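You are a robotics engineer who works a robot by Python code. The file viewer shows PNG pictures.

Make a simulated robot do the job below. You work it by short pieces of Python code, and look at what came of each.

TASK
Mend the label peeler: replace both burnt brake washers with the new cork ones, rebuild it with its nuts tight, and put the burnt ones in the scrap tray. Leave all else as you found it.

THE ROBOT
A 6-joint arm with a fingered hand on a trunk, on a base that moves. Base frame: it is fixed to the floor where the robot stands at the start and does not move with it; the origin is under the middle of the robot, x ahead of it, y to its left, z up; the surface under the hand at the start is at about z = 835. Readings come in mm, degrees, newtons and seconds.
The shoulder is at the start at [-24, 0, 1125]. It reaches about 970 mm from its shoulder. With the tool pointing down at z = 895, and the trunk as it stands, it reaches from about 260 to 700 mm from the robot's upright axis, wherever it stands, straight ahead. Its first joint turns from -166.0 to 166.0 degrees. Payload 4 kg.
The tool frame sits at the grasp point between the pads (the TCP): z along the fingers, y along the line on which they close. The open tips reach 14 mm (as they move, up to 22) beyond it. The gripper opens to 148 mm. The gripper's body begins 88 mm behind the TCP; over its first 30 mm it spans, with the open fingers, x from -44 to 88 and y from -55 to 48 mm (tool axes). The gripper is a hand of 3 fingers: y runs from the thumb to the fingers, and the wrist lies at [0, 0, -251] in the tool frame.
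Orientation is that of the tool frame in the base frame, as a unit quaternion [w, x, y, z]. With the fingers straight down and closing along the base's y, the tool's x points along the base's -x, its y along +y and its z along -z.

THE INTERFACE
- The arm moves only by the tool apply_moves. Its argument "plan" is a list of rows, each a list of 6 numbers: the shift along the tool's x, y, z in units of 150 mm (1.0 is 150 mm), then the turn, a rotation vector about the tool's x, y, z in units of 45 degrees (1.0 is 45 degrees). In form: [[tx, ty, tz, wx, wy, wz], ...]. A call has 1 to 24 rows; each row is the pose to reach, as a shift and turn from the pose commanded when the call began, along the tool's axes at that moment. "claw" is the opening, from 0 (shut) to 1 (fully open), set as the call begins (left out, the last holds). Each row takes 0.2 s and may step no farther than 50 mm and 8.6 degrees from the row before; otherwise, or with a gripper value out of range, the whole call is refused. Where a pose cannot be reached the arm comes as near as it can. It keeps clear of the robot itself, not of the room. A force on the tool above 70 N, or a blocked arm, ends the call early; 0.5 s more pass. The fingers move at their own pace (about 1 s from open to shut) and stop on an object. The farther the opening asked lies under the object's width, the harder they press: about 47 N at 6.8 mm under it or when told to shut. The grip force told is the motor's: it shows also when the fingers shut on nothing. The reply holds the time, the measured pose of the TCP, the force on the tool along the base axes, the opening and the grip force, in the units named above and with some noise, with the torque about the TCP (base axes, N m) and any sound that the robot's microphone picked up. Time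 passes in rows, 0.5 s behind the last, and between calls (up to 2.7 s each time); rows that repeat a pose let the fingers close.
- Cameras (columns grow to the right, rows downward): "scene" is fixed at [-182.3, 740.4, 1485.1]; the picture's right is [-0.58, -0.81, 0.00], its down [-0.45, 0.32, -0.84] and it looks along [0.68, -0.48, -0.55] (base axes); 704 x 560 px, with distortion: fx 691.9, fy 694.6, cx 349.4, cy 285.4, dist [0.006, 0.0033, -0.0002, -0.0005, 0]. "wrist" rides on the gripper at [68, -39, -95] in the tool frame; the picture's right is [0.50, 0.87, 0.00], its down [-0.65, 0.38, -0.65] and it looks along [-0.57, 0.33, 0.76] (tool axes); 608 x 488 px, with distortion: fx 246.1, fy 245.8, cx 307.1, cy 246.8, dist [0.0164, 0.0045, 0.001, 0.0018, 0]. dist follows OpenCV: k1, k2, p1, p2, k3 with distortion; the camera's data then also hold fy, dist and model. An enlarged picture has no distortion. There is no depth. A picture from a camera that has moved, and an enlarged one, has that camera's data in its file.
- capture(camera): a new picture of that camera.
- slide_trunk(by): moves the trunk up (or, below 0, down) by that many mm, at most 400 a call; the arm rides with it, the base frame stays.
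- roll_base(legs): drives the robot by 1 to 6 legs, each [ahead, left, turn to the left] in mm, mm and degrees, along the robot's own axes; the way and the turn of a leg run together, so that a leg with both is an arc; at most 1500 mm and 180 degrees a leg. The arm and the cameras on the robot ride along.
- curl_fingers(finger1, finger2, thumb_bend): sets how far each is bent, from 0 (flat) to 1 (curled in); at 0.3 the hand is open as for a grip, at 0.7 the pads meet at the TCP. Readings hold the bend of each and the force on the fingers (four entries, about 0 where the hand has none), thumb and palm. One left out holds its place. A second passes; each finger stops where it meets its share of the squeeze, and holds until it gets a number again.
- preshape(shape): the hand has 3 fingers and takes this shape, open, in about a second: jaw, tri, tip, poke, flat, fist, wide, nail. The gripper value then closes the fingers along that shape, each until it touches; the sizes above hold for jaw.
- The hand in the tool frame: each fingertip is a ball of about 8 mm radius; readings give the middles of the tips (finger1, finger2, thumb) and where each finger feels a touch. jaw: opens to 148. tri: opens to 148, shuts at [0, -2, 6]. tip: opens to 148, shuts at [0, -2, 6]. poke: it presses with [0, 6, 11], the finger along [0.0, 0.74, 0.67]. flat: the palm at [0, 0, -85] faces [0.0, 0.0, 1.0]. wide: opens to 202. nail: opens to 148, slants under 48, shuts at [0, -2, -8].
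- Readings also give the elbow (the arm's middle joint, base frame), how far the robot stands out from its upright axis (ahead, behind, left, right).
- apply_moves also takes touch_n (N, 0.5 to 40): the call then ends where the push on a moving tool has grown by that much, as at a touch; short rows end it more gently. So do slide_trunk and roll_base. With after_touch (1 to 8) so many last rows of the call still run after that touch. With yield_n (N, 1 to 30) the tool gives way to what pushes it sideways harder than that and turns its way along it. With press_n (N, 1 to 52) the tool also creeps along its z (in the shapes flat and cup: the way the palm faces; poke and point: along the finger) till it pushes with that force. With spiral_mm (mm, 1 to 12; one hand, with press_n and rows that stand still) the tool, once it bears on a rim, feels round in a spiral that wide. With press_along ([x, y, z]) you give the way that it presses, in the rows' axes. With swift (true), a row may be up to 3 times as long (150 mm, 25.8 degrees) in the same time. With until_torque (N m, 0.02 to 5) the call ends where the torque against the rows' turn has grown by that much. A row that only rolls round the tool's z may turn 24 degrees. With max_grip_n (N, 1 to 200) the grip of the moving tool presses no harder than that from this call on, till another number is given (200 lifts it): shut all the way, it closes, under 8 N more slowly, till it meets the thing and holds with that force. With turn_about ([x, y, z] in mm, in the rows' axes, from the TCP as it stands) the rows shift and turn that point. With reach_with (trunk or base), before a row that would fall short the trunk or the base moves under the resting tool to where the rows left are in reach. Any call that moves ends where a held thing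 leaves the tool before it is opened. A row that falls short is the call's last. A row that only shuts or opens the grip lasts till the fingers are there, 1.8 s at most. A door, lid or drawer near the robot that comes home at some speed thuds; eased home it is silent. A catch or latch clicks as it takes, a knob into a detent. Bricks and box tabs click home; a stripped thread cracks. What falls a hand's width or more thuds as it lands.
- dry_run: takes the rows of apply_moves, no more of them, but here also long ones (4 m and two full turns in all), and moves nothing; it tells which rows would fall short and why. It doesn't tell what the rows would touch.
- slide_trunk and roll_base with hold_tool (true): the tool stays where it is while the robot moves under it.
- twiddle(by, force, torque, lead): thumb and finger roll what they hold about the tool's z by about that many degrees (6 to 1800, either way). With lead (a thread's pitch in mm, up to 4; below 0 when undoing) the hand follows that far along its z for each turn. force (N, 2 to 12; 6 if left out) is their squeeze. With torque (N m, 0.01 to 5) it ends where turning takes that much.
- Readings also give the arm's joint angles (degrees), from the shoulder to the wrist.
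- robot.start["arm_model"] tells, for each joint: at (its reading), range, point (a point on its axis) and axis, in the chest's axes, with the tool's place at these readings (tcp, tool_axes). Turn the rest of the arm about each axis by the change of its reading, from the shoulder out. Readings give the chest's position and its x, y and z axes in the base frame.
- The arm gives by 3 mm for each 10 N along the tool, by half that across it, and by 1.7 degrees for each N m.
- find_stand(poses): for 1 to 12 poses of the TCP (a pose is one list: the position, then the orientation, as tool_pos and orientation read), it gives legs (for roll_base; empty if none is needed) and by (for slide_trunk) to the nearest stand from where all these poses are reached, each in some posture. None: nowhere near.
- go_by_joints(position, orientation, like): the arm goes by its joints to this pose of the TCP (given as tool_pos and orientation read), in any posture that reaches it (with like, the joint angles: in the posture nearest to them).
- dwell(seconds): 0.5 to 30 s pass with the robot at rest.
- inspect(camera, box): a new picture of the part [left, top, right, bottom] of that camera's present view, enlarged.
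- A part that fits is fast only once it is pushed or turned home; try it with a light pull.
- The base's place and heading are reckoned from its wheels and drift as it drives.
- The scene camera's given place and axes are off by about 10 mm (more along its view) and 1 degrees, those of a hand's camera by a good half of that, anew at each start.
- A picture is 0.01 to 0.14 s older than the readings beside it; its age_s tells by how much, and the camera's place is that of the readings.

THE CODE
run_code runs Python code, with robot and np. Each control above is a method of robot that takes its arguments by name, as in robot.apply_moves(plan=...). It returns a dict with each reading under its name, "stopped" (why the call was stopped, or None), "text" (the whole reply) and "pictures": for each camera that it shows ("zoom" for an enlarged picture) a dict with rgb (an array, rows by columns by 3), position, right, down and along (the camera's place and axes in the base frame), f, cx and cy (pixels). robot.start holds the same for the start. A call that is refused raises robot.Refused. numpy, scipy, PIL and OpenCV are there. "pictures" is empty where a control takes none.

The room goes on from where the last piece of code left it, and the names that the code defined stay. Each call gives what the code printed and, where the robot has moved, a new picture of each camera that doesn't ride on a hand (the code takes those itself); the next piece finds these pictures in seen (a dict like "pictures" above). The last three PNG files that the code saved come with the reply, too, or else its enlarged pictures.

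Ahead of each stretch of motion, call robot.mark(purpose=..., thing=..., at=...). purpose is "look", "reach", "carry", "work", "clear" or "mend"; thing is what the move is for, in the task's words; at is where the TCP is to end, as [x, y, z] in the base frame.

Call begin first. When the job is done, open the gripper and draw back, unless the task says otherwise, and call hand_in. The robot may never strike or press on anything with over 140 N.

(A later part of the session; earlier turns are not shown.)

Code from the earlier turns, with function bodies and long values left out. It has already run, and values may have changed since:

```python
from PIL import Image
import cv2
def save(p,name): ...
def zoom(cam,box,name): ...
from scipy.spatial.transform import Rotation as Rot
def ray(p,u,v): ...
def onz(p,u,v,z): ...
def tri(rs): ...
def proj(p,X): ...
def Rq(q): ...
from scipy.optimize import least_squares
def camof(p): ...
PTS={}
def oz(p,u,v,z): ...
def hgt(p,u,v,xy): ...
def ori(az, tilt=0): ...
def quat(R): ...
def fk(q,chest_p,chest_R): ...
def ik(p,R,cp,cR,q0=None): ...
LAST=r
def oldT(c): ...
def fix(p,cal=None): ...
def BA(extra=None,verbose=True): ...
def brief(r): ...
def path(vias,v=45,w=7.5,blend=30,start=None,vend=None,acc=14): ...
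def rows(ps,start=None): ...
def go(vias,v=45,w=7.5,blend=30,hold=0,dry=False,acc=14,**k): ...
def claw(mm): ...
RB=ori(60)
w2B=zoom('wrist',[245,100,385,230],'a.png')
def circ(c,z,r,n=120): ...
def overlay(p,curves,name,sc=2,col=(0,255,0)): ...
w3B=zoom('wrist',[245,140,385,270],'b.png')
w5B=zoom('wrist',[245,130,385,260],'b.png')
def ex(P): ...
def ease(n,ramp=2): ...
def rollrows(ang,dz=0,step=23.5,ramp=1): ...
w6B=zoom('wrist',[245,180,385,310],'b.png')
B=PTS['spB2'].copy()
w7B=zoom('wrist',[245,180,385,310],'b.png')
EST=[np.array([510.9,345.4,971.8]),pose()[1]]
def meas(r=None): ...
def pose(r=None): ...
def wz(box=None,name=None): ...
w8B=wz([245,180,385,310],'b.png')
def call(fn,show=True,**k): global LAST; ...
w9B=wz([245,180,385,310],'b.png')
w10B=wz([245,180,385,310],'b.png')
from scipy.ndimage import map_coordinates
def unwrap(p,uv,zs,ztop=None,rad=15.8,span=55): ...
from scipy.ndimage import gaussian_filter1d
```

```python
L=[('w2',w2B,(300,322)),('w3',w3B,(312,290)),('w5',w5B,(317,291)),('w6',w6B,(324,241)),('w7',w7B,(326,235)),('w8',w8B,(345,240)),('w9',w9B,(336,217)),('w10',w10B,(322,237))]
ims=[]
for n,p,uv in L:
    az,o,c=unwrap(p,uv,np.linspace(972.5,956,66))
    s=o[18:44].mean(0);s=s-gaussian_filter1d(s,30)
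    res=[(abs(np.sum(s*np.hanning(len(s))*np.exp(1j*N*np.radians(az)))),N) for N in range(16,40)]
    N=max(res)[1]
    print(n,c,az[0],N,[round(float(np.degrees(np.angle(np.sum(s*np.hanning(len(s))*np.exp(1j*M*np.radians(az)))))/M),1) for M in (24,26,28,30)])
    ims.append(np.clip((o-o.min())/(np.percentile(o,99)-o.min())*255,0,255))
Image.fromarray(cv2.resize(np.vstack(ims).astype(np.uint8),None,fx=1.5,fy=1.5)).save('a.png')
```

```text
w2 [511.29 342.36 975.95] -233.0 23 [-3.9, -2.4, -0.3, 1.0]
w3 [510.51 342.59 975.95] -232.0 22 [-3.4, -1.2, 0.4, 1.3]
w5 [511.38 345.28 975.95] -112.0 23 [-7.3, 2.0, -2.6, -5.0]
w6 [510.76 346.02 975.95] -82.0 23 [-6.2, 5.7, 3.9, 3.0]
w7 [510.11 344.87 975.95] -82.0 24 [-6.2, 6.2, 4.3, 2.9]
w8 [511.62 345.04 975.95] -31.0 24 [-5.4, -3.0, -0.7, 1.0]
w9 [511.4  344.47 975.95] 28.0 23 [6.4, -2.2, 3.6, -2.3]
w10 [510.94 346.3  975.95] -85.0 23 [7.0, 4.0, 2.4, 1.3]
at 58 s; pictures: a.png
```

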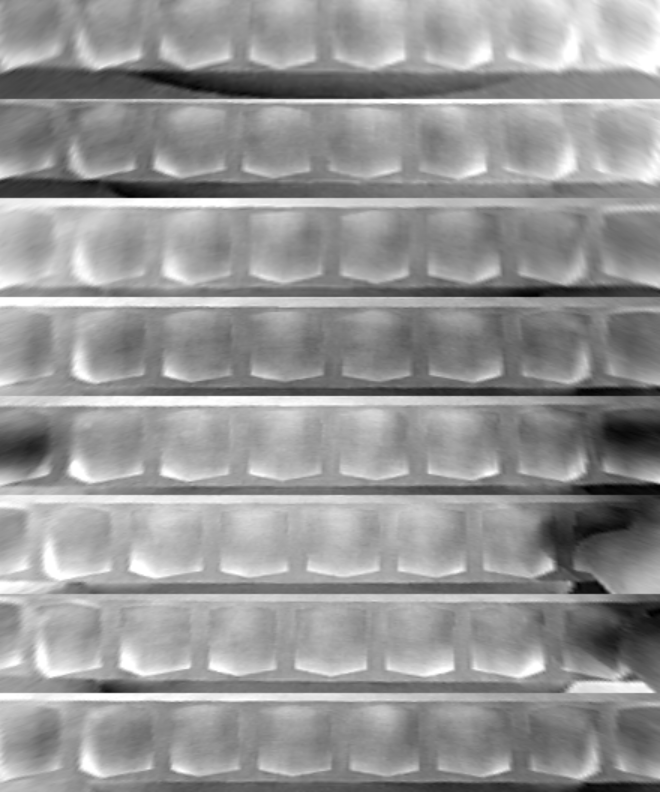

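```python
def samp(p,X,ch=None):
    q=proj(fix(p),X);im=p['rgb'].astype(float)
    return np.stack([map_coordinates(im[...,k],[q[:,1],q[:,0]],order=1,mode='nearest') for k in range(3)],1)
def edgepts(p,c,z,r,angs,score,w=2.0,step=.04):
    # strongest fall of score along each radius of a level circle; gives pixels
    out=[];rr=np.arange(r-w,r+w,step)
    for a in np.radians(angs):
        X=np.stack([c[0]+rr*np.cos(a),c[1]+rr*np.sin(a),np.full(len(rr),z)],1)
        s=gaussian_filter1d(score(samp(p,X)),3,order=1,mode='nearest');k=np.argmin(s)
        out.append(np.r_[proj(fix(p),X[k])[0],-s[k]])
    return np.array(out)
def fitcirc(p,uv,c,z,r,free):
    f=fix(p);rs=[ray(f,u,v) for u,v in uv[:,:2]];D=np.array([d for o,d in rs]);o=f['position']
    x0=np.array([c[0],c[1],z,r],float)
    def res(y):
        x=x0.copy();x[free]=y;X=o+D*((x[2]-o[2])/D[:,2])[:,None];return np.hypot(X[:,0]-x[0],X[:,1]-x[1])-x[3]
    s=least_squares(res,x0[free],loss='cauchy',f_scale=.15);x=x0.copy();x[free]=s.x
    return x,float(np.median(abs(res(s.x))))
red=lambda v:(v[:,0]-v[:,2])/(v.sum(1)+30)
grey=lambda v:v[:,1]/(v[:,0]+10)
def nutrise(p,uv):
    f=fix(p);c=onz(f,uv[0],uv[1],B[2]);a0=np.degrees(np.arctan2(*(f['position']-c)[[1,0]]))
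    e=edgepts(p,c,B[2]-4,15.5,a0+180+np.arange(-55,56,2.),red);x,m=fitcirc(p,e,c,B[2]-4,15.5,[0,1])
    e2=edgepts(p,c,B[2],3,a0+180+np.arange(-50,51,4.),grey,w=1.2);y,m2=fitcirc(p,e2,c,B[2],3,[0,1])
    u=np.array([np.cos(np.radians(a0)),np.sin(np.radians(a0))]);k=(f['position'][2]-c[2])/np.linalg.norm((f['position']-c)[:2])
    return round(float(-(x[:2]-y[:2])@u*k),2),round(m,2),round(m2,2)
for n,p,uv in L: print(n,nutrise(p,uv))
Image.fromarray(np.hstack([cv2.resize(p['rgb'][v-70:v+70,u-70:u+70],None,fx=3,fy=3,interpolation=cv2.INTER_CUBIC) for n,p,(u,v) in (L[3],L[4],L[7])])).save('a.png')
```

```text
w2 (-0.97, 0.03, 0.02)
w3 (-1.13, 0.02, 0.02)
w5 (-1.05, 0.03, 0.02)
w6 (-1.0, 0.02, 0.01)
w7 (-0.93, 0.05, 0.02)
w8 (-1.18, 0.03, 0.02)
w9 (-0.9, 0.05, 0.02)
w10 (-0.78, 0.04, 0.02)
at 58 s; pictures: a.png
```

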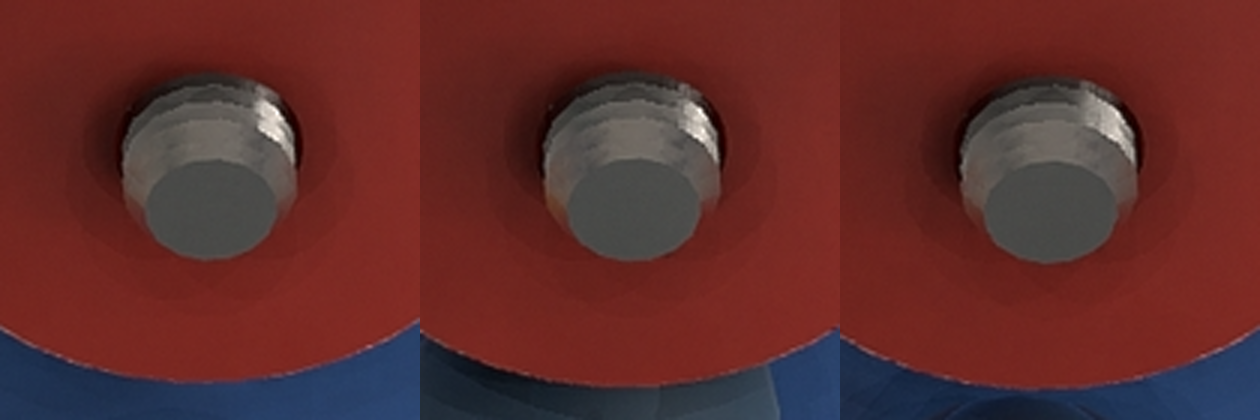

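```python
r=call('apply_moves',plan=[[0]*6],claw=0,max_grip_n=8)
r=call('apply_moves',plan=rollrows(-97.5,step=20))
w11B=wz([245,180,385,310],'b.png')
```

```text
t 59.6 pos [511.7 345.2 972.3] az -153.1 z [-0. -0. -1.] F [1.3, 1.6, -1.3] T [-0.01, 0.0, 0.01] gap 24.8 grip 8.0 stop None
   tips [[20.4, 10.7, 6.6], [-17.8, 9.8, 5.9], [-0.4, -20.2, 5.8]] bend [0.62, 0.63, 0.64] ff [6.0, 5.9, 0.0, 0.0, 7.3, 0.1] q [-0.3, 28.4, 0.0, 92.1, 0.0, 52.1, 161.8]
   >> mean force: [0.38, 0.39, 0.29]
   >> touch: [[15.1, 8.5, 6.3], [-12.4, 7.9, 5.7], [0.1, -14.9, 7.2]]
   >> joints allow a turn about the tool's z of: [10.0, -330.0]
   est [511.24 345.19 972.1 ] innov [0.65 0.01 0.29]
t 61.2 pos [510.5 345.3 971.8] az -55.6 z [-0.01 -0.   -1.  ] F [-1.0, -2.0, 0.0] T [-0.05, 0.03, -0.05] gap 25.7 grip 7.7 stop None
   tips [[19.5, 12.5, 5.0], [-17.8, 9.8, 5.9], [-0.4, -20.2, 5.8]] bend [0.63, 0.63, 0.64] ff [6.1, 8.2, 0.1, 0.0, 7.5, 0.0] q [-0.3, 28.4, 0.0, 92.1, -0.1, 52.3, 64.3]
   >> touch: [[14.2, 9.7, 4.7], [-13.9, 6.9, 6.1], [1.3, -14.3, 6.2]]
   >> joints allow a turn about the tool's z of: [100.0, -230.0]
   est [511.24 345.19 972.1 ] innov [-0.74  0.11 -0.3 ]
at 61 s; pictures: scene, b.png
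```

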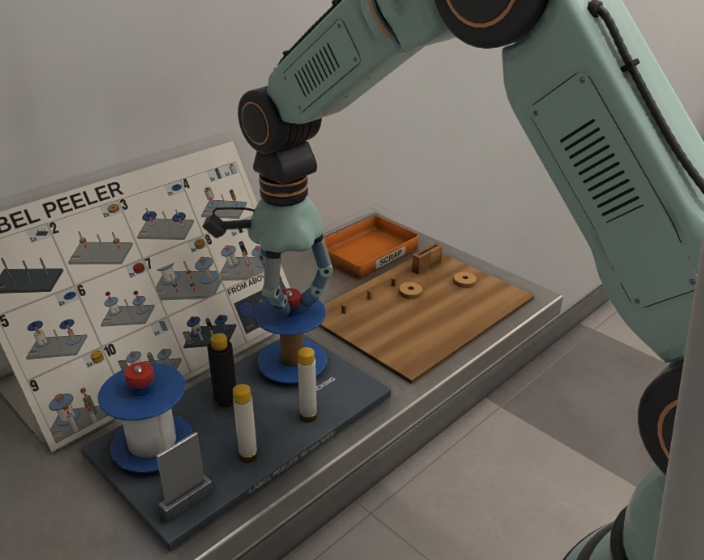

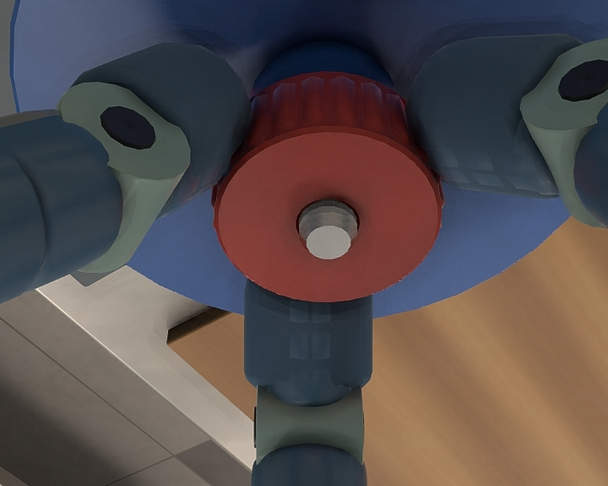

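```python
pl=rollrows(-230,dz=-1.0)
try:
    r=call('apply_moves',plan=pl)
except robot.Refused as e:
    print('refused',e);r=call('apply_moves',plan=rollrows(-230))
w12B=wz([245,180,385,310],'b.png')
s12=zoom('scene',[230,275,350,395],'c.png')
```

```text
t 63.7 pos [512.4 345.4 971.9] az 174.6 z [ 0.  0. -1.] F [2.3, 1.1, -0.3] T [-0.02, -0.07, -0.02] gap 26.8 grip 8.0 stop None
   tips [[20.5, 10.6, 6.0], [-16.9, 10.1, 5.2], [-0.4, -20.2, 5.8]] bend [0.63, 0.64, 0.63] ff [6.1, 6.5, 0.0, 0.0, 8.6, 0.1] q [-0.2, 28.2, 0.0, 92.3, 0.1, 51.7, -166.1]
   >> touch: [[14.4, 8.3, 4.8], [-12.6, 6.7, 5.3], [0.8, -15.3, 5.9]]
   >> joints allow a turn about the tool's z of: [330.0, 0.0]
   est [511.25 345.19 973.1 ] innov [ 1.15  0.21 -1.2 ]
at 64 s; pictures: scene, b.png, c.png
```

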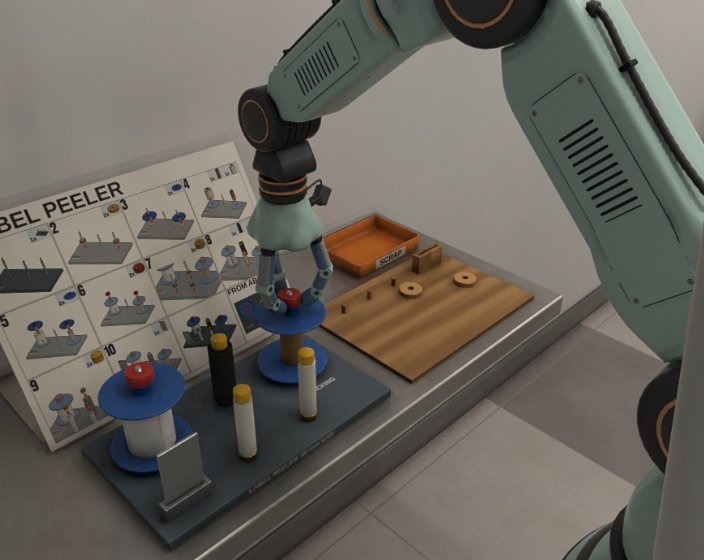

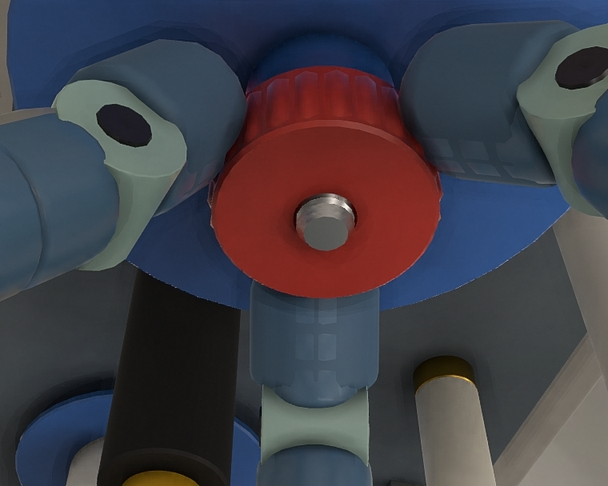

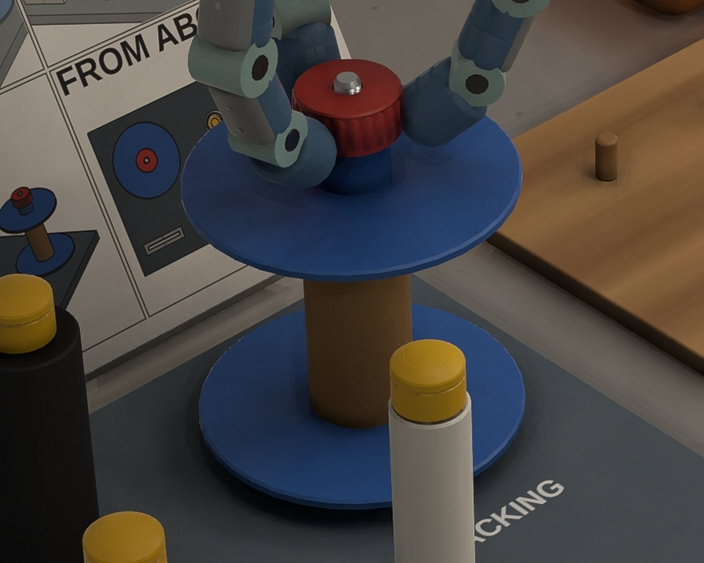

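```python
def stroke(sign,ang,dz,back_dz,grip=8,show=True,op=46,c=None,**k):
    # wind back open, shut, turn; sign -1 undoes
    pl=[[0]*6]+rollrows(-sign*ang,dz=back_dz)
    r1=call('apply_moves',show=False,plan=pl,claw=claw(op))
    p,R=pose();d=np.zeros(3) if c is None else R.T@np.r_[np.array(c[:2])-p[:2],0]/150
    pl=[[0]*6]+rollrows(sign*ang,dz=dz)
    pl=[[w[0]+float(d[0]),w[1]+float(d[1])]+w[2:] for w in pl] if np.linalg.norm(d)*150>.6 else pl
    r=call('apply_moves',show=False,plan=pl+[pl[-1]],claw=0,max_grip_n=grip,**k)
    if show: print('t',r1['clock'],r['clock'],'pos',r['tool_pos'],'est',EST[0],'F',r['contact_force'],r.get('mean force'),'T',r['torque'],'tips',r['fingertips'],'ff',r['finger forces'],'j',r['joint angles'][-1],r['stopped'],[l for l in r['text'].split('\n') if 'sound' in l])
    return r
r=stroke(-1,330,-3.2,0)
w13B=wz([245,180,385,310],'b.png')
s13=zoom('scene',[260,275,320,325],'c.png')
```

```text
t 68.2 72.9 pos [513.0, 345.9, 975.4] est [511.   345.49 976.21] F [1.5, 0.6, -4.8] None T [0.03, -0.01, -0.03] tips [[19.2, 11.2, 5.4], [-16.6, 9.8, 6.0], [0.5, -20.2, 5.6]] ff [6.0, 5.8, 0.0, 0.1, 7.2, 0.1] j -166.0 None []
at 73 s; pictures: scene, b.png, c.png
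```

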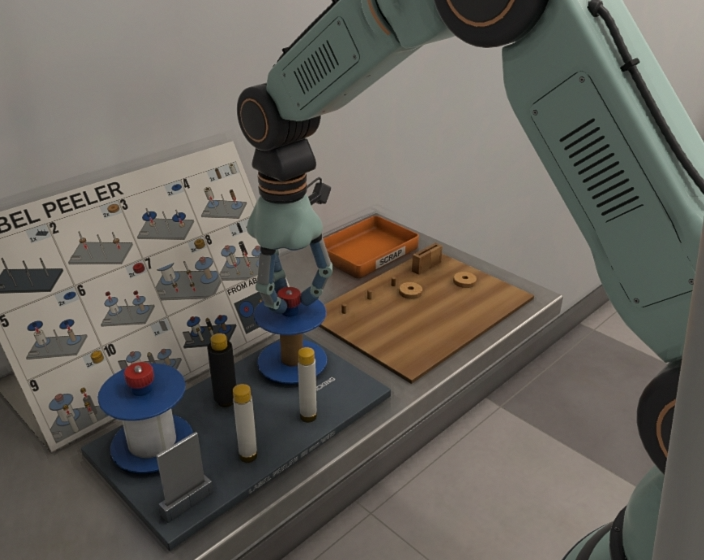

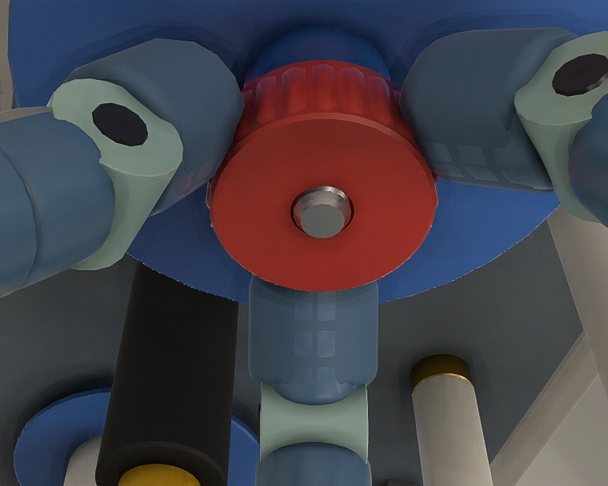

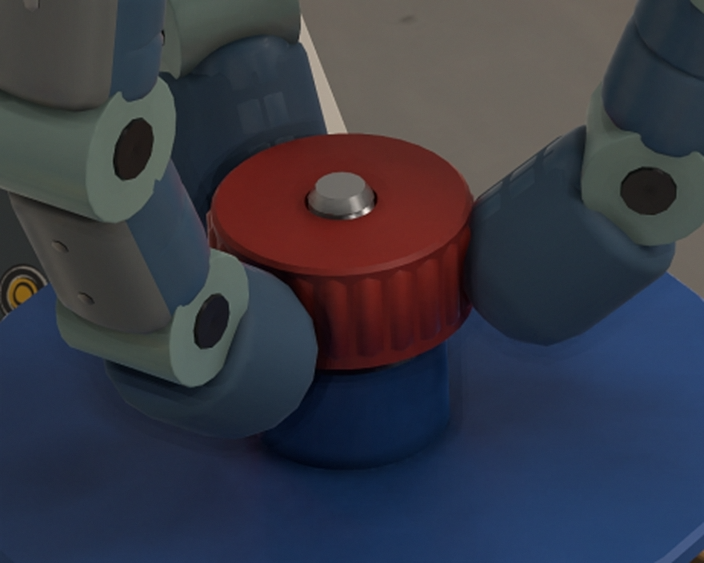

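```python
def nuttop(c,z0,box):
    p=robot.inspect(camera='scene',box=box)['pictures']['zoom'];f=fix(p);a0=np.degrees(np.arctan2(*(f['position']-c)[[1,0]]))
    e=edgepts(p,c,z0,15.5,a0+180+np.arange(-25,26,2.),red,w=6);x,m=fitcirc(p,e,c,z0,15.5,[2]);return round(float(x[2]),2),p
print(nuttop(B,974,[260,270,320,320])[0])
nB=2
for i in range(3):
    r=stroke(-1,330,-3.2,2.4 if i==0 else 2.05);nB+=1
    z,pp=nuttop(B,974+1.15*(nB-2),[260,270,320,320]);print(nB,'nut top',z)
    if r['contact_force'][2]>-1.8 or r['stopped']: break
save(pp,'c.png');w14B=wz([245,180,385,310],'b.png')
```

```text
974.4
t 77.9 82.3 pos [512.4, 345.7, 976.0] est [511.03 345.58 976.95] F [3.2, 0.0, -2.2] None T [0.01, -0.05, -0.03] tips [[20.3, 11.3, 5.1], [-17.8, 9.4, 5.1], [0.2, -19.5, 5.7]] ff [7.4, 5.8, 0.1, 0.1, 8.1, 0.0] j -165.5 None []
3 nut top 975.55
t 86.8 91.2 pos [511.0, 346.7, 974.4] est [510.97 345.49 978.16] F [0.2, -0.8, -2.9] None T [-0.03, -0.02, 0.01] tips [[18.6, 10.4, 6.6], [-16.7, 9.4, 6.3], [-0.4, -21.1, 6.3]] ff [8.4, 5.4, 0.1, 0.0, 6.9, 0.0] j -165.7 None []
4 nut top 976.72
t 95.7 100.1 pos [509.8, 345.7, 979.2] est [510.86 345.8  978.76] F [2.0, -0.3, -0.4] None T [0.0, 0.0, -0.01] tips [[18.8, 10.6, 6.9], [-17.0, 9.3, 5.3], [0.3, -20.8, 6.9]] ff [9.6, 5.6, 0.0, 0.0, 9.6, 0.0] j -165.9 None []
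5 nut top 978.72
at 100 s; pictures: scene, c.png, b.png
```

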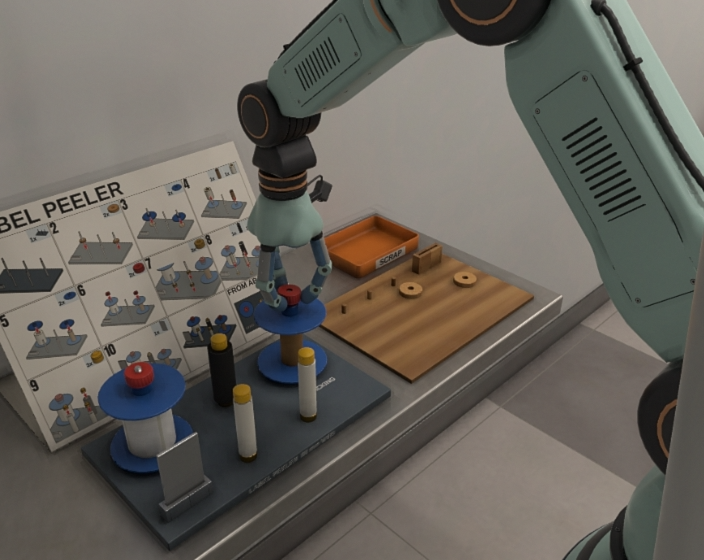

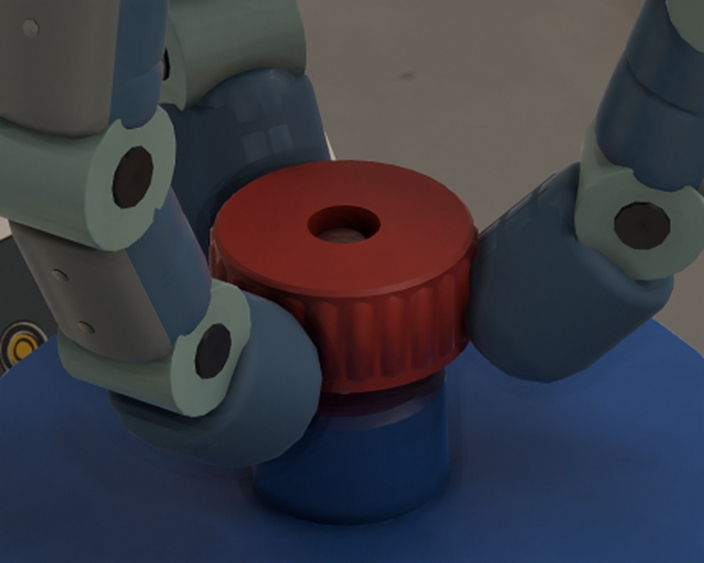

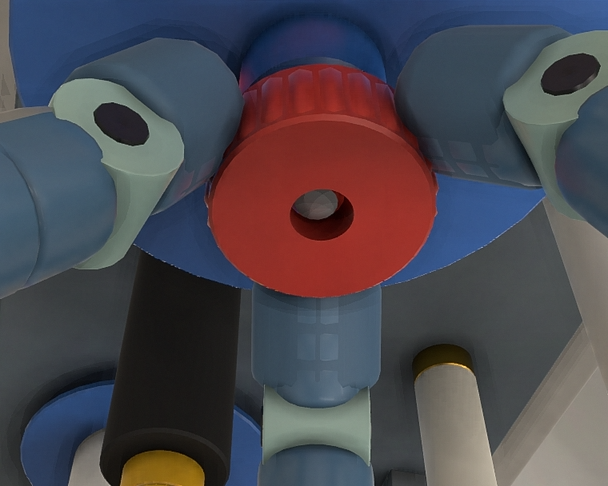

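```python
C0=PTS['boardc'].copy();ev=(PTS['boardf']-C0)[:2];ev/=np.linalg.norm(ev);eu=np.array([ev[1],-ev[0]]);ZBD=840.0
def bd(u,v,z): return np.r_[C0[:2]+u*eu+v*ev,z]
for n in ['wash1','wash2','peg1','peg2','peg3','boardf']: print(n,(PTS[n]-C0)[:2]@eu,(PTS[n]-C0)[:2]@ev)
N=bd(250,38,854);print(N)
robot.mark(purpose='carry',thing='nut of the backing reel',at=N.tolist())
p,R=pose()
r=go([(p+[0,0,22],None)],v=6,touch_n=6)
if not r['stopped']:
    r=go([([511,335,1012],ori(168),10),([495,200,1005],ori(125),60),(N+[0,0,55],ori(62),35),(N+[0,0,8],ori(60))],v=42)
    wN=wz(None,'a.png')
```

```text
wash1 174.14117664586954 153.30761518359043
wash2 269.43677576956054 109.4518840575728
peg1 170.08884424703655 189.09483093976797
peg2 110.13551715992631 189.06100484283314
peg3 49.993672934111984 189.2192131302709
boardf -7.105427357601002e-15 228.16192160244742
[468.94 -23.62 854.  ]
t 101.4 pos [ 511.2  344.  1001.7] az 174.5 z [ 0.  0. -1.] F [0.5, 0.7, 0.6] T [0.01, -0.03, -0.01] gap 24.7 grip 8.5 stop None
   tips [[18.5, 11.1, 5.9], [-18.0, 9.7, 4.8], [-0.1, -20.5, 6.9]] bend [0.63, 0.64, 0.63] ff [8.9, 6.9, 0.1, 0.0, 8.1, 0.0] q [-0.3, 25.9, 0.0, 91.0, -0.1, 55.5, -165.7]
   >> touch: [[14.0, 8.4, 5.9], [-11.5, 8.5, 5.3], [-0.2, -15.0, 6.4]]
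   >> joints allow a turn about the tool's z of: [330.0, 0.0]
   est [ 510.96  345.26 1001.05] innov [ 0.34 -1.8   0.94]
t 105.7 pos [468.8 -22.9 862.8] az 60.5 z [ 0. -0. -1.] F [0.0, 0.7, -0.7] T [-0.01, 0.04, 0.02] gap 25.0 grip 8.2 stop None
   tips [[19.2, 10.0, 6.1], [-16.9, 9.0, 5.7], [-0.1, -20.5, 6.9]] bend [0.63, 0.64, 0.63] ff [8.4, 6.5, 0.0, 0.0, 8.2, 0.0] q [38.5, 43.6, 0.0, 87.4, 6.5, 43.2, -94.9]
   >> touch: [[14.7, 7.6, 6.0], [-11.7, 8.3, 4.4], [0.6, -14.6, 5.2]]
   >> joints allow a turn about the tool's z of: [260.0, -70.0]
   est [468.9  -23.4  862.24] innov [-0.14  0.72  0.8 ]
at 106 s; pictures: scene, a.png
```

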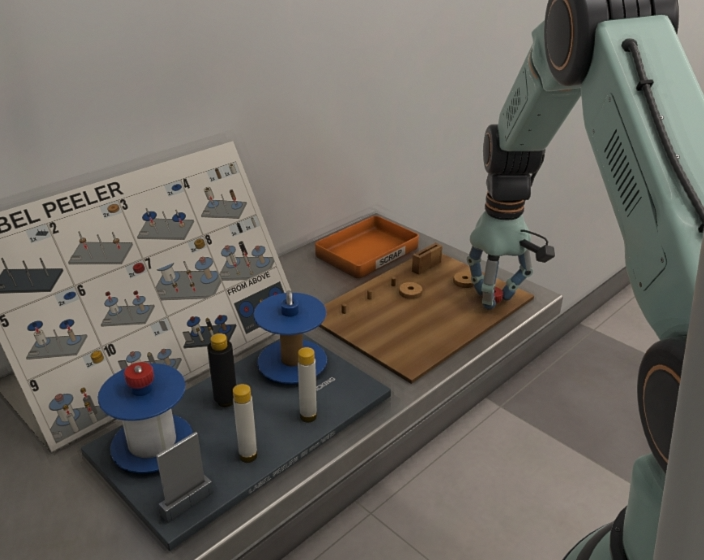

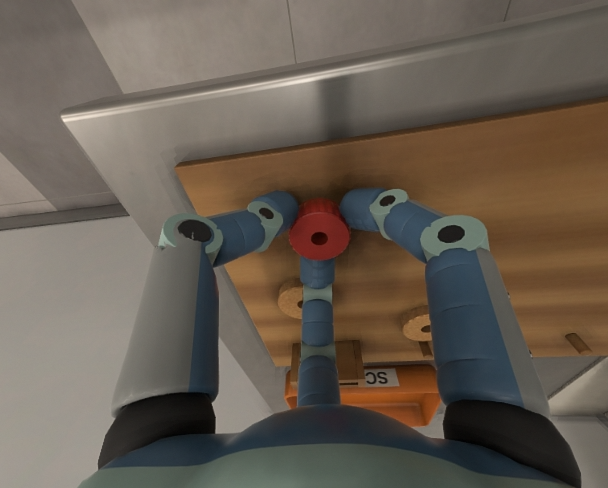

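```python
def down(d,tn=3,step=2.0,**k):
    p,R=pose();n=int(np.ceil(d/step));ps=[(p-[0,0,d*(i+1)/n],R) for i in range(n)]
    return call('apply_moves',plan=rows(ps),touch_n=tn,**k)
r=down(12,2.5,2.5)
s15=zoom('scene',[260,275,320,325],'c.png')
wN=wz([245,180,385,310],'b.png')
```

```text
t 106.9 pos [469.7 -23.1 857.4] az 60.5 z [ 0. -0. -1.] F [-0.5, 0.7, 0.4] T [0.03, -0.01, 0.02] gap 25.0 grip 8.0 stop stopped in row 4: the force on the tool changed by as much as was asked; the commanded pose now lies on the row's line, as far along as the tool got
   tips [[17.6, 10.9, 6.3], [-18.0, 9.7, 5.5], [-0.1, -20.5, 6.9]] bend [0.63, 0.64, 0.63] ff [8.8, 7.2, 0.0, 0.0, 8.0, 0.1] q [38.4, 44.0, 0.0, 87.3, 6.5, 42.9, -95.0]
   >> touch: [[14.2, 8.4, 6.2], [-13.5, 7.8, 4.6], [-1.1, -14.8, 5.8]]
   >> joints allow a turn about the tool's z of: [260.0, -70.0]
   >> stopped in row 4: the force on the tool changed by as much as was asked; the commanded pose now lies on the row's line, as far along as the tool got
   est [469.7 -23.1 857.4] innov None
at 107 s; pictures: scene, c.png, b.png
```

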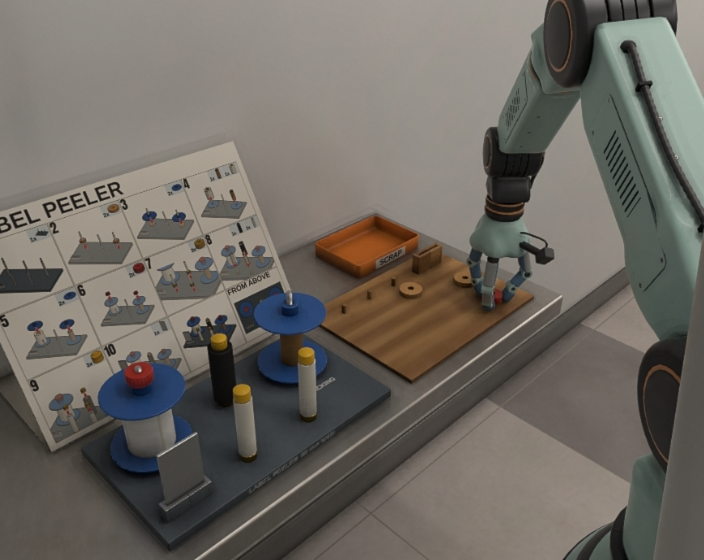

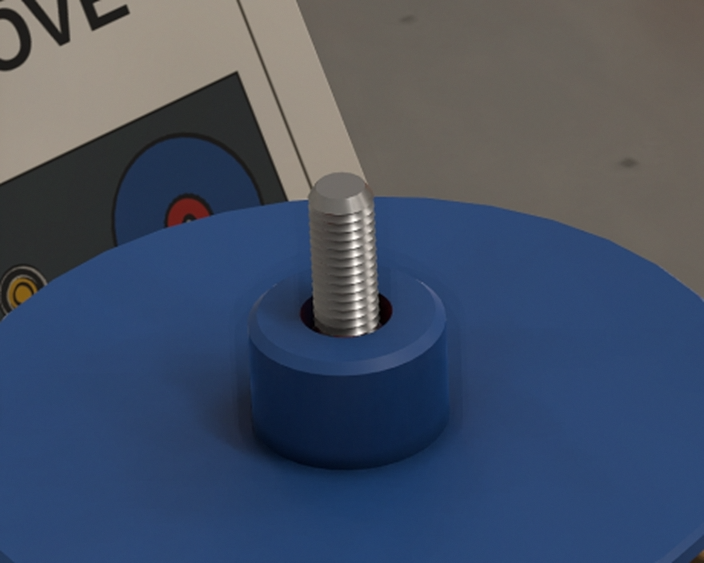

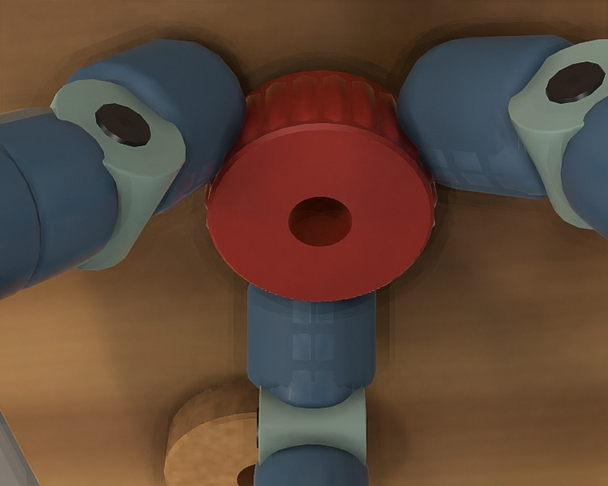

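```python
print('hub top',hgt(s15,347,314,B[:2]),'spindle top',hgt(s15,341,187,B[:2]))
f=fix(s15);u=(f['position']-B)[:2];u/=np.linalg.norm(u)
print('hub foot',hgt(s15,352,469,B[:2]+12*u),'chamfer',hgt(s15,349,374,B[:2]+12*u))
NB=EST[0].copy()
robot.mark(purpose='reach',thing='upper flange of the backing reel',at=[float(B[0]),float(B[1]),959])
call('apply_moves',plan=[[0]*6],claw=claw(48),show=False)
p,R=pose()
r=go([(p+[0,0,50],None,25),([495,200,1000],RB,60),([B[0],B[1],1012],RB,18),([B[0],B[1],990],RB,0,20)],v=45)
w16=wz([245,140,385,270],'b.png');print(proj(fix(w16),B))
sN=zoom('scene',[470,265,530,315],'c.png')
```

```text
hub top [511.04 345.24 958.3 ] spindle top [511.06 345.26 976.63]
hub foot [500.82 351.53 943.79] chamfer [500.74 351.39 957.66]
t 111.2 pos [514.5 345.4 992.1] az 60.0 z [-0.  0. -1.] F [0.0, -0.6, 0.9] T [0.01, 0.0, -0.01] gap 49.5 grip 0.1 stop None
   tips [[27.8, 16.7, 4.5], [-27.8, 16.4, 5.4], [-0.3, -32.2, 6.0]] bend [0.57, 0.57, 0.57] ff [0.0, 0.1, 0.0, 0.0, 0.1, 0.0] q [-0.1, 27.1, 0.0, 90.8, 0.1, 54.6, -51.4]
   >> joints allow a turn about the tool's z of: [220.0, -120.0]
   est [512.2  345.49 990.63] innov [ 3.28 -0.13  2.1 ]
[[304.98 293.13]]
at 111 s; pictures: scene, b.png, c.png
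```

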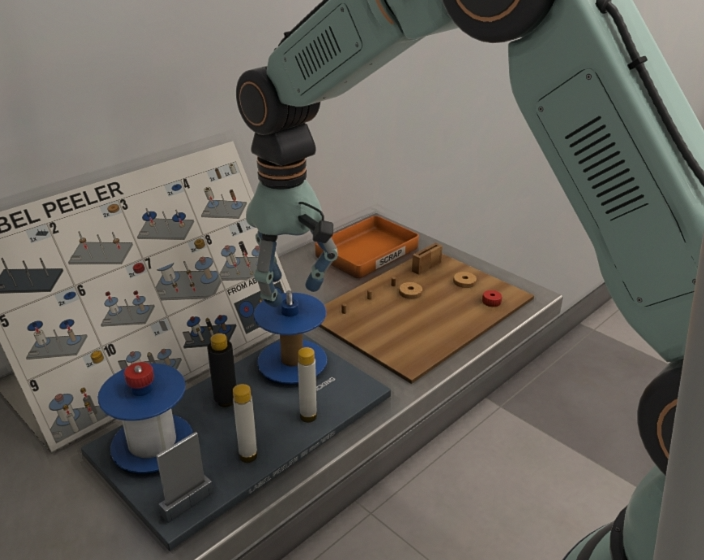

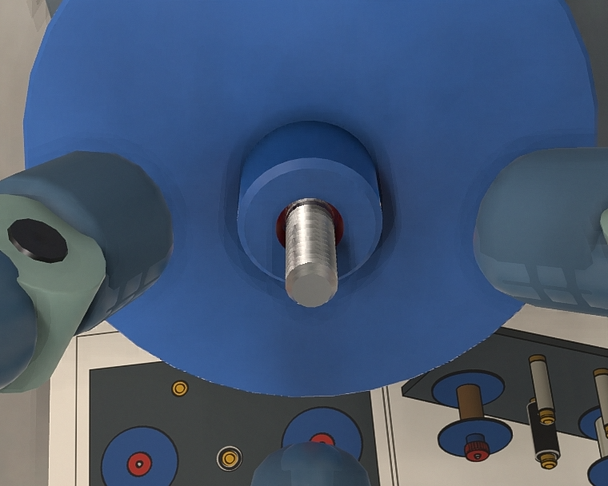

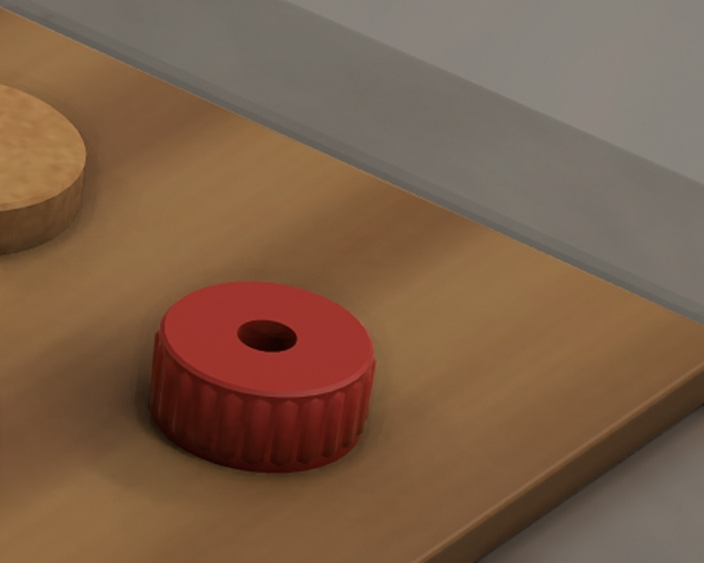

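```python
def call(fn,show=True,**k):
    global LAST
    r=getattr(robot,fn)(**k);LAST=r;pm,Rm=meas(r);p,R=EST
    ok=r['stopped'] is None and not any(x in k for x in ('press_n','yield_n','turn_about')) and fn in('apply_moves','curl_fingers','preshape','dwell')
    if ok and fn=='apply_moves':
        w=np.array(k['plan'][-1]);p=p+R@w[:3]*150;R=R@Rot.from_rotvec(np.radians(w[3:]*45)).as_matrix()
    F=np.array(r.get('mean force',r['contact_force']));loaded=np.linalg.norm(F[:2])>1.8 or abs(F[2])>2.5
    e=pm-p;er=Rot.from_matrix(Rm@R.T).as_rotvec()
    if ok and loaded: EST[0]=p;EST[1]=R
    elif ok and np.linalg.norm(e)<5 and np.linalg.norm(er)<.04:
        g=.4 if np.linalg.norm(e)<1.3 else .7;EST[0]=p+g*e;EST[1]=Rot.from_rotvec(.5*er).as_matrix()@R
    else: EST[0]=pm;EST[1]=Rm
    if show: brief(r);print('   est',EST[0],'innov',e if ok else None)
    return r
def brief(r):
    p,R=meas(r)
    print('t',r['clock'],'pos',p,'az %.1f'%np.degrees(np.arctan2(R[1,1],R[0,1])),'z',np.round(R[:,2]*1000),'F',r['contact_force'],'T',r['torque'],'gap',r['finger_gap'],'grip',r['finger_force'],'stop',(r['stopped'] or '')[:90])
    print('   tips',r['fingertips'],'bend',r['bend'],'ff',r['finger forces'],'q',r['joint angles'])
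    known=('clock','tool_pos','orientation','contact_force','torque','finger_gap','finger_force','shape','bend','finger forces','fingertips','joint angles','elbow','trunk travel','robot x','stands out','chest','joints allow','stopped')
    for l in r['text'].split('\n'):
        if not l.startswith(known): print('   >>',l)
print('spindle by wrist',oz(w16,311,292,976.3),'nut by scene',oz(sN,267,336,855),NB,LAST['chest position'])
EST[0]=np.array([513.6,345.4,991.6])
r=go([([511.2,345.5,975],RB),([511.2,345.5,959.5],RB)],v=14)
r=call('apply_moves',plan=[[0]*6],claw=0,max_grip_n=8)
w17=wz([245,180,385,310],'b.png');print(proj(fix(w17),B))
```

```text
spindle by wrist [510.78 346.41 976.3 ] nut by scene [468.57 -22.97 855.  ] [469.7 -23.1 857.4] [-56.8, 257.9, 1129.1]
t 112.1 pos [511.4 345.4 961.3] az 60.0 z [    0.     0. -1000.] F [0.2, -0.3, 0.9] T [-0.01, -0.05, -0.04] gap 50.1 grip 0.1 stop 
   tips [[27.8, 16.7, 4.5], [-27.8, 16.4, 5.4], [-0.3, -32.2, 6.0]] bend [0.57, 0.57, 0.57] ff [0.2, 1.0, 0.1, 0.0, 0.3, 0.0] q [-0.1, 29.2, 0.0, 92.8, 0.1, 50.3, -51.4]
   >> touch: [-, [-26.7, 15.9, 15.2], -]
   est [511.34 345.43 960.76] innov [ 0.2 -0.1  1.8]
t 112.8 pos [511.2 345.2 961.3] az 60.0 z [    0.     0. -1000.] F [0.7, -0.2, 1.7] T [-0.03, -0.03, 0.02] gap 37.8 grip 0.1 stop 
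   tips [[23.1, 14.5, 4.3], [-21.5, 12.6, 4.2], [0.4, -24.6, 5.9]] bend [0.6, 0.6, 0.6] ff [0.0, 0.5, 0.1, 0.1, 0.7, 0.1] q [-0.1, 29.2, 0.0, 92.9, 0.1, 50.3, -51.4]
   >> mean force: [0.35, 0.17, 1.65]
   >> touch: [-, [-22.6, 11.2, 15.0], [0.4, -26.8, 15.6]]
   est [511.28 345.34 960.98] innov [-0.14 -0.23  0.54]
[[314.2  297.91]]
at 113 s; pictures: scene, b.png
```

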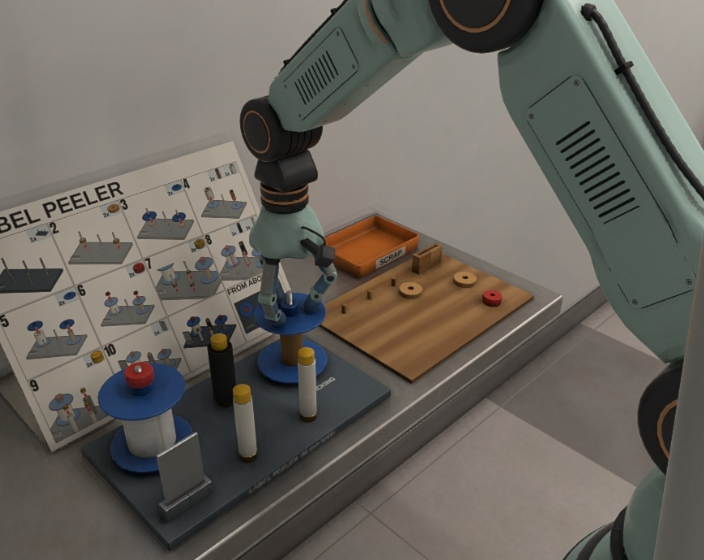

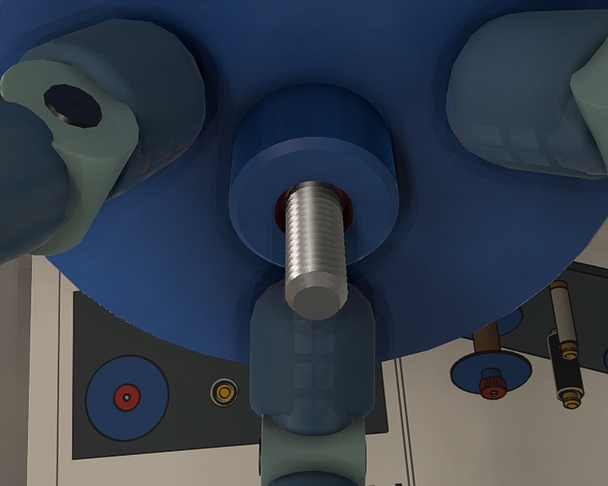

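```python
r=call('apply_moves',plan=[[0,0,-1/150,0,0,0]]*4,claw=0,max_grip_n=8)
w17=wz([245,180,385,310],'b.png')
s17=zoom('scene',[250,270,330,334],'c.png')
```

```text
t 114.1 pos [511.5 344.9 961.7] az 60.0 z [   -1.     2. -1000.] F [-0.3, -1.1, -0.5] T [0.0, 0.02, -0.01] gap 14.6 grip 8.3 stop 
   tips [[13.2, 8.1, 5.4], [-13.1, 7.0, 5.7], [0.3, -14.0, 5.4]] bend [0.66, 0.66, 0.67] ff [4.2, 5.0, 0.0, 0.0, 5.4, 0.0] q [-0.1, 29.1, 0.0, 92.9, 0.1, 50.4, -51.5]
   >> mean force: [0.09, -0.41, 1.26]
   >> touch: [[9.5, 6.6, 5.0], [-11.2, 6.2, 6.2], [-1.2, -10.3, 4.9]]
   est [511.37 345.16 961.87] innov [ 0.22 -0.44 -0.28]
at 114 s; pictures: scene, b.png, c.png
```

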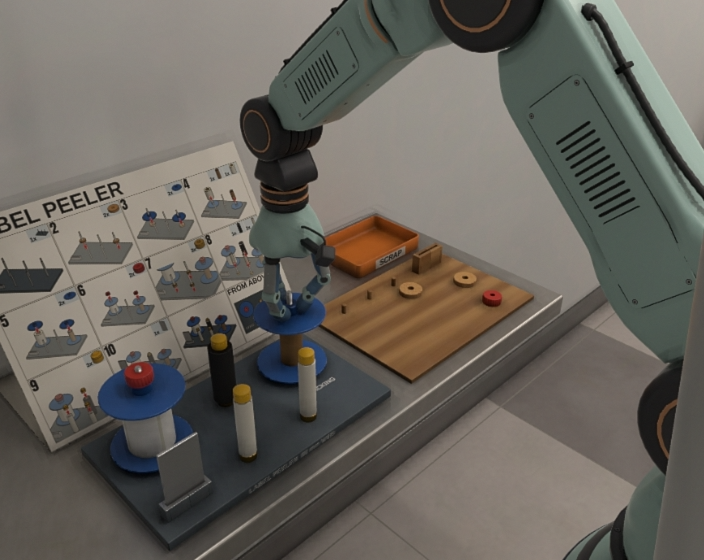

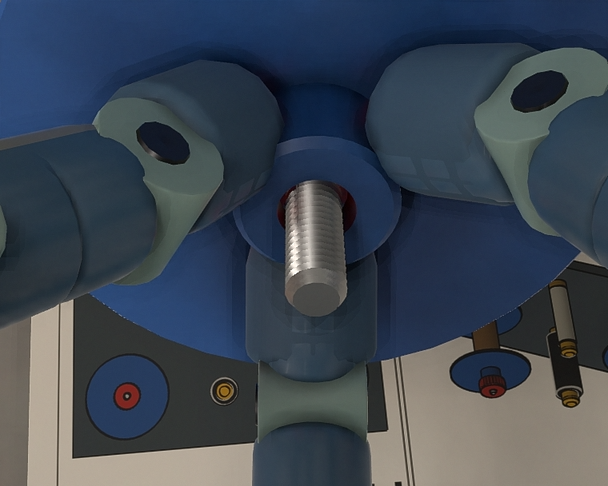

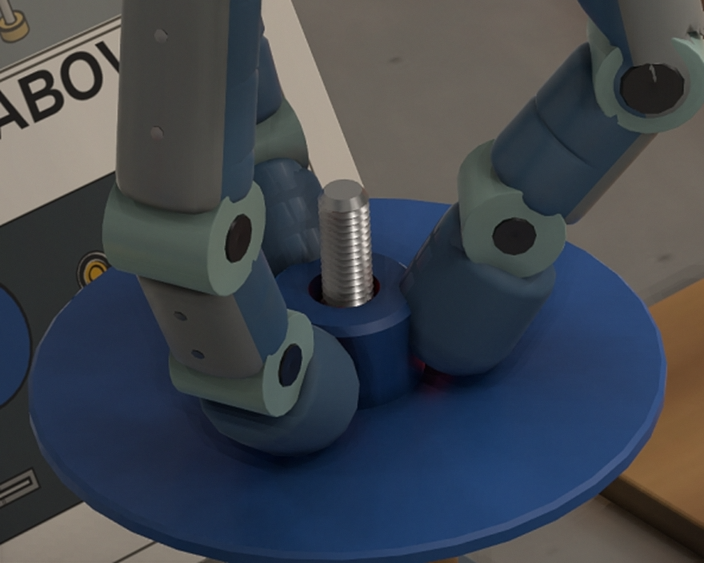

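```python
UF=bd(166,54,862);print(UF)
robot.mark(purpose='carry',thing='upper flange of the backing reel',at=UF.tolist())
p,R=pose()
r=go([(p+[0,0,48],None)],v=12,acc=5)
w18=wz([205,120,425,296],'b.png')
s18=zoom('scene',[230,240,350,336],'c.png')
```

```text
[472.    61.83 862.  ]
t 115.7 pos [ 510.5  345.1 1008.7] az 60.0 z [   -1.     2. -1000.] F [-0.4, 0.2, -0.7] T [0.01, -0.03, 0.03] gap 13.7 grip 8.6 stop 
   tips [[12.6, 5.9, 4.1], [-11.5, 8.1, 5.3], [-0.8, -11.5, 5.1]] bend [0.68, 0.66, 0.67] ff [5.3, 7.8, 0.0, 0.1, 6.1, 0.1] q [-0.1, 25.3, 0.0, 90.6, 0.1, 56.4, -51.4]
   >> touch: [[9.0, 5.5, 6.5], [-10.5, 6.8, 5.8], [-0.5, -10.5, 5.0]]
   est [ 510.76  345.12 1009.05] innov [-0.87 -0.06 -1.17]
at 116 s; pictures: scene, b.png, c.png
```

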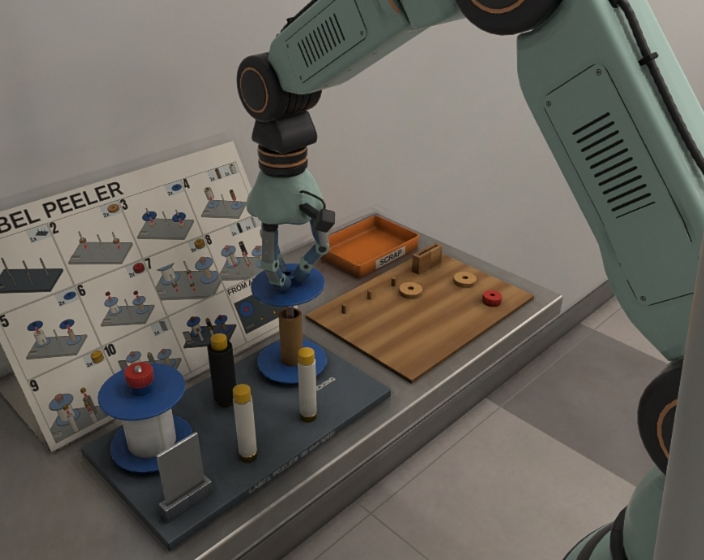

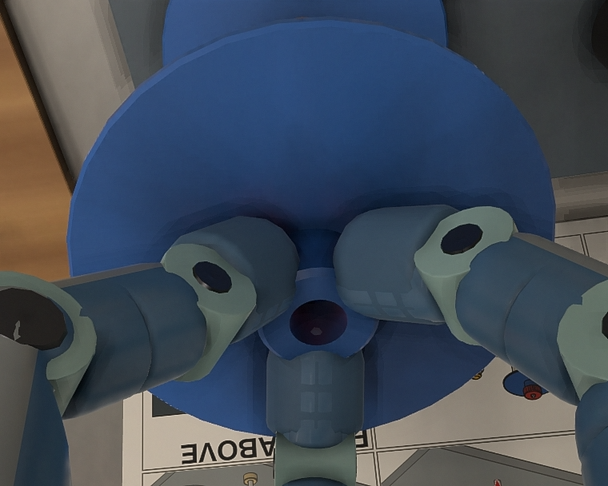

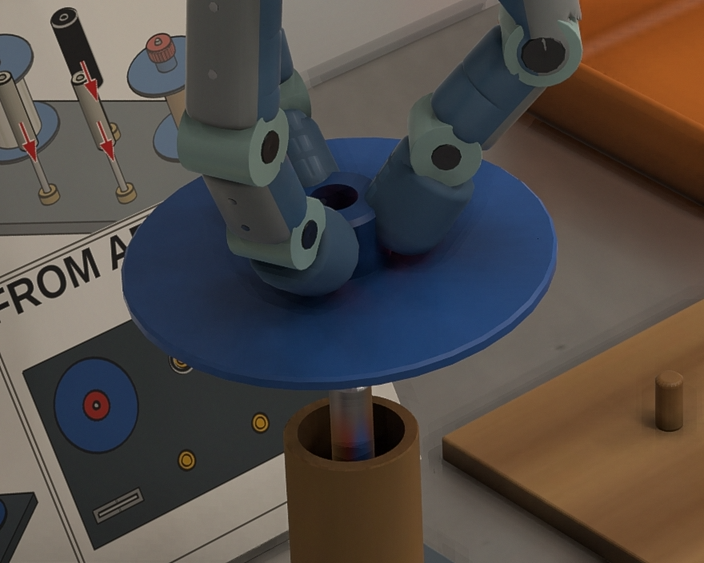

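```python
r=go([([495,200,1009],RB,60),(UF+[0,0,60],RB,35),(UF+[0,0,10],RB)],v=40,acc=10)
w19=wz([205,120,425,296],'b.png')
r=down(13,2.5,2.5)
s19=zoom('scene',[400,250,510,338],'c.png')
```

```text
t 118.6 pos [471.2  61.3 871. ] az 60.0 z [   -1.     2. -1000.] F [0.0, 0.1, -1.4] T [-0.03, -0.04, 0.02] gap 13.7 grip 8.1 stop 
   tips [[12.6, 5.9, 4.1], [-11.5, 8.1, 5.3], [-0.8, -11.5, 5.1]] bend [0.68, 0.66, 0.67] ff [5.3, 7.8, 0.1, 0.1, 6.3, 0.0] q [30.8, 38.0, 0.0, 96.1, 6.3, 39.6, -86.9]
   >> touch: [[9.8, 6.5, 5.6], [-11.1, 7.8, 6.8], [0.0, -10.0, 4.6]]
   est [471.44  61.46 871.3 ] innov [-0.8  -0.53 -1.  ]
t 120.3 pos [470.8  61.7 862.6] az 60.0 z [   -1.     2. -1000.] F [0.1, -0.1, 1.0] T [0.0, 0.01, 0.0] gap 14.0 grip 7.5 stop stopped in row 6: the force on the tool changed by as much as was asked; the commanded pos
   tips [[12.6, 5.9, 4.1], [-12.5, 8.1, 5.8], [-0.8, -11.5, 5.1]] bend [0.68, 0.66, 0.67] ff [6.4, 8.2, 0.0, 0.0, 6.9, 0.1] q [30.7, 39.1, 0.0, 96.1, 6.5, 38.5, -87.0]
   >> touch: [[8.7, 7.2, 8.4], [-11.2, 6.9, 5.8], [-0.2, -10.1, 4.6]]
   est [470.8  61.7 862.6] innov None
at 120 s; pictures: scene, b.png, c.png
```

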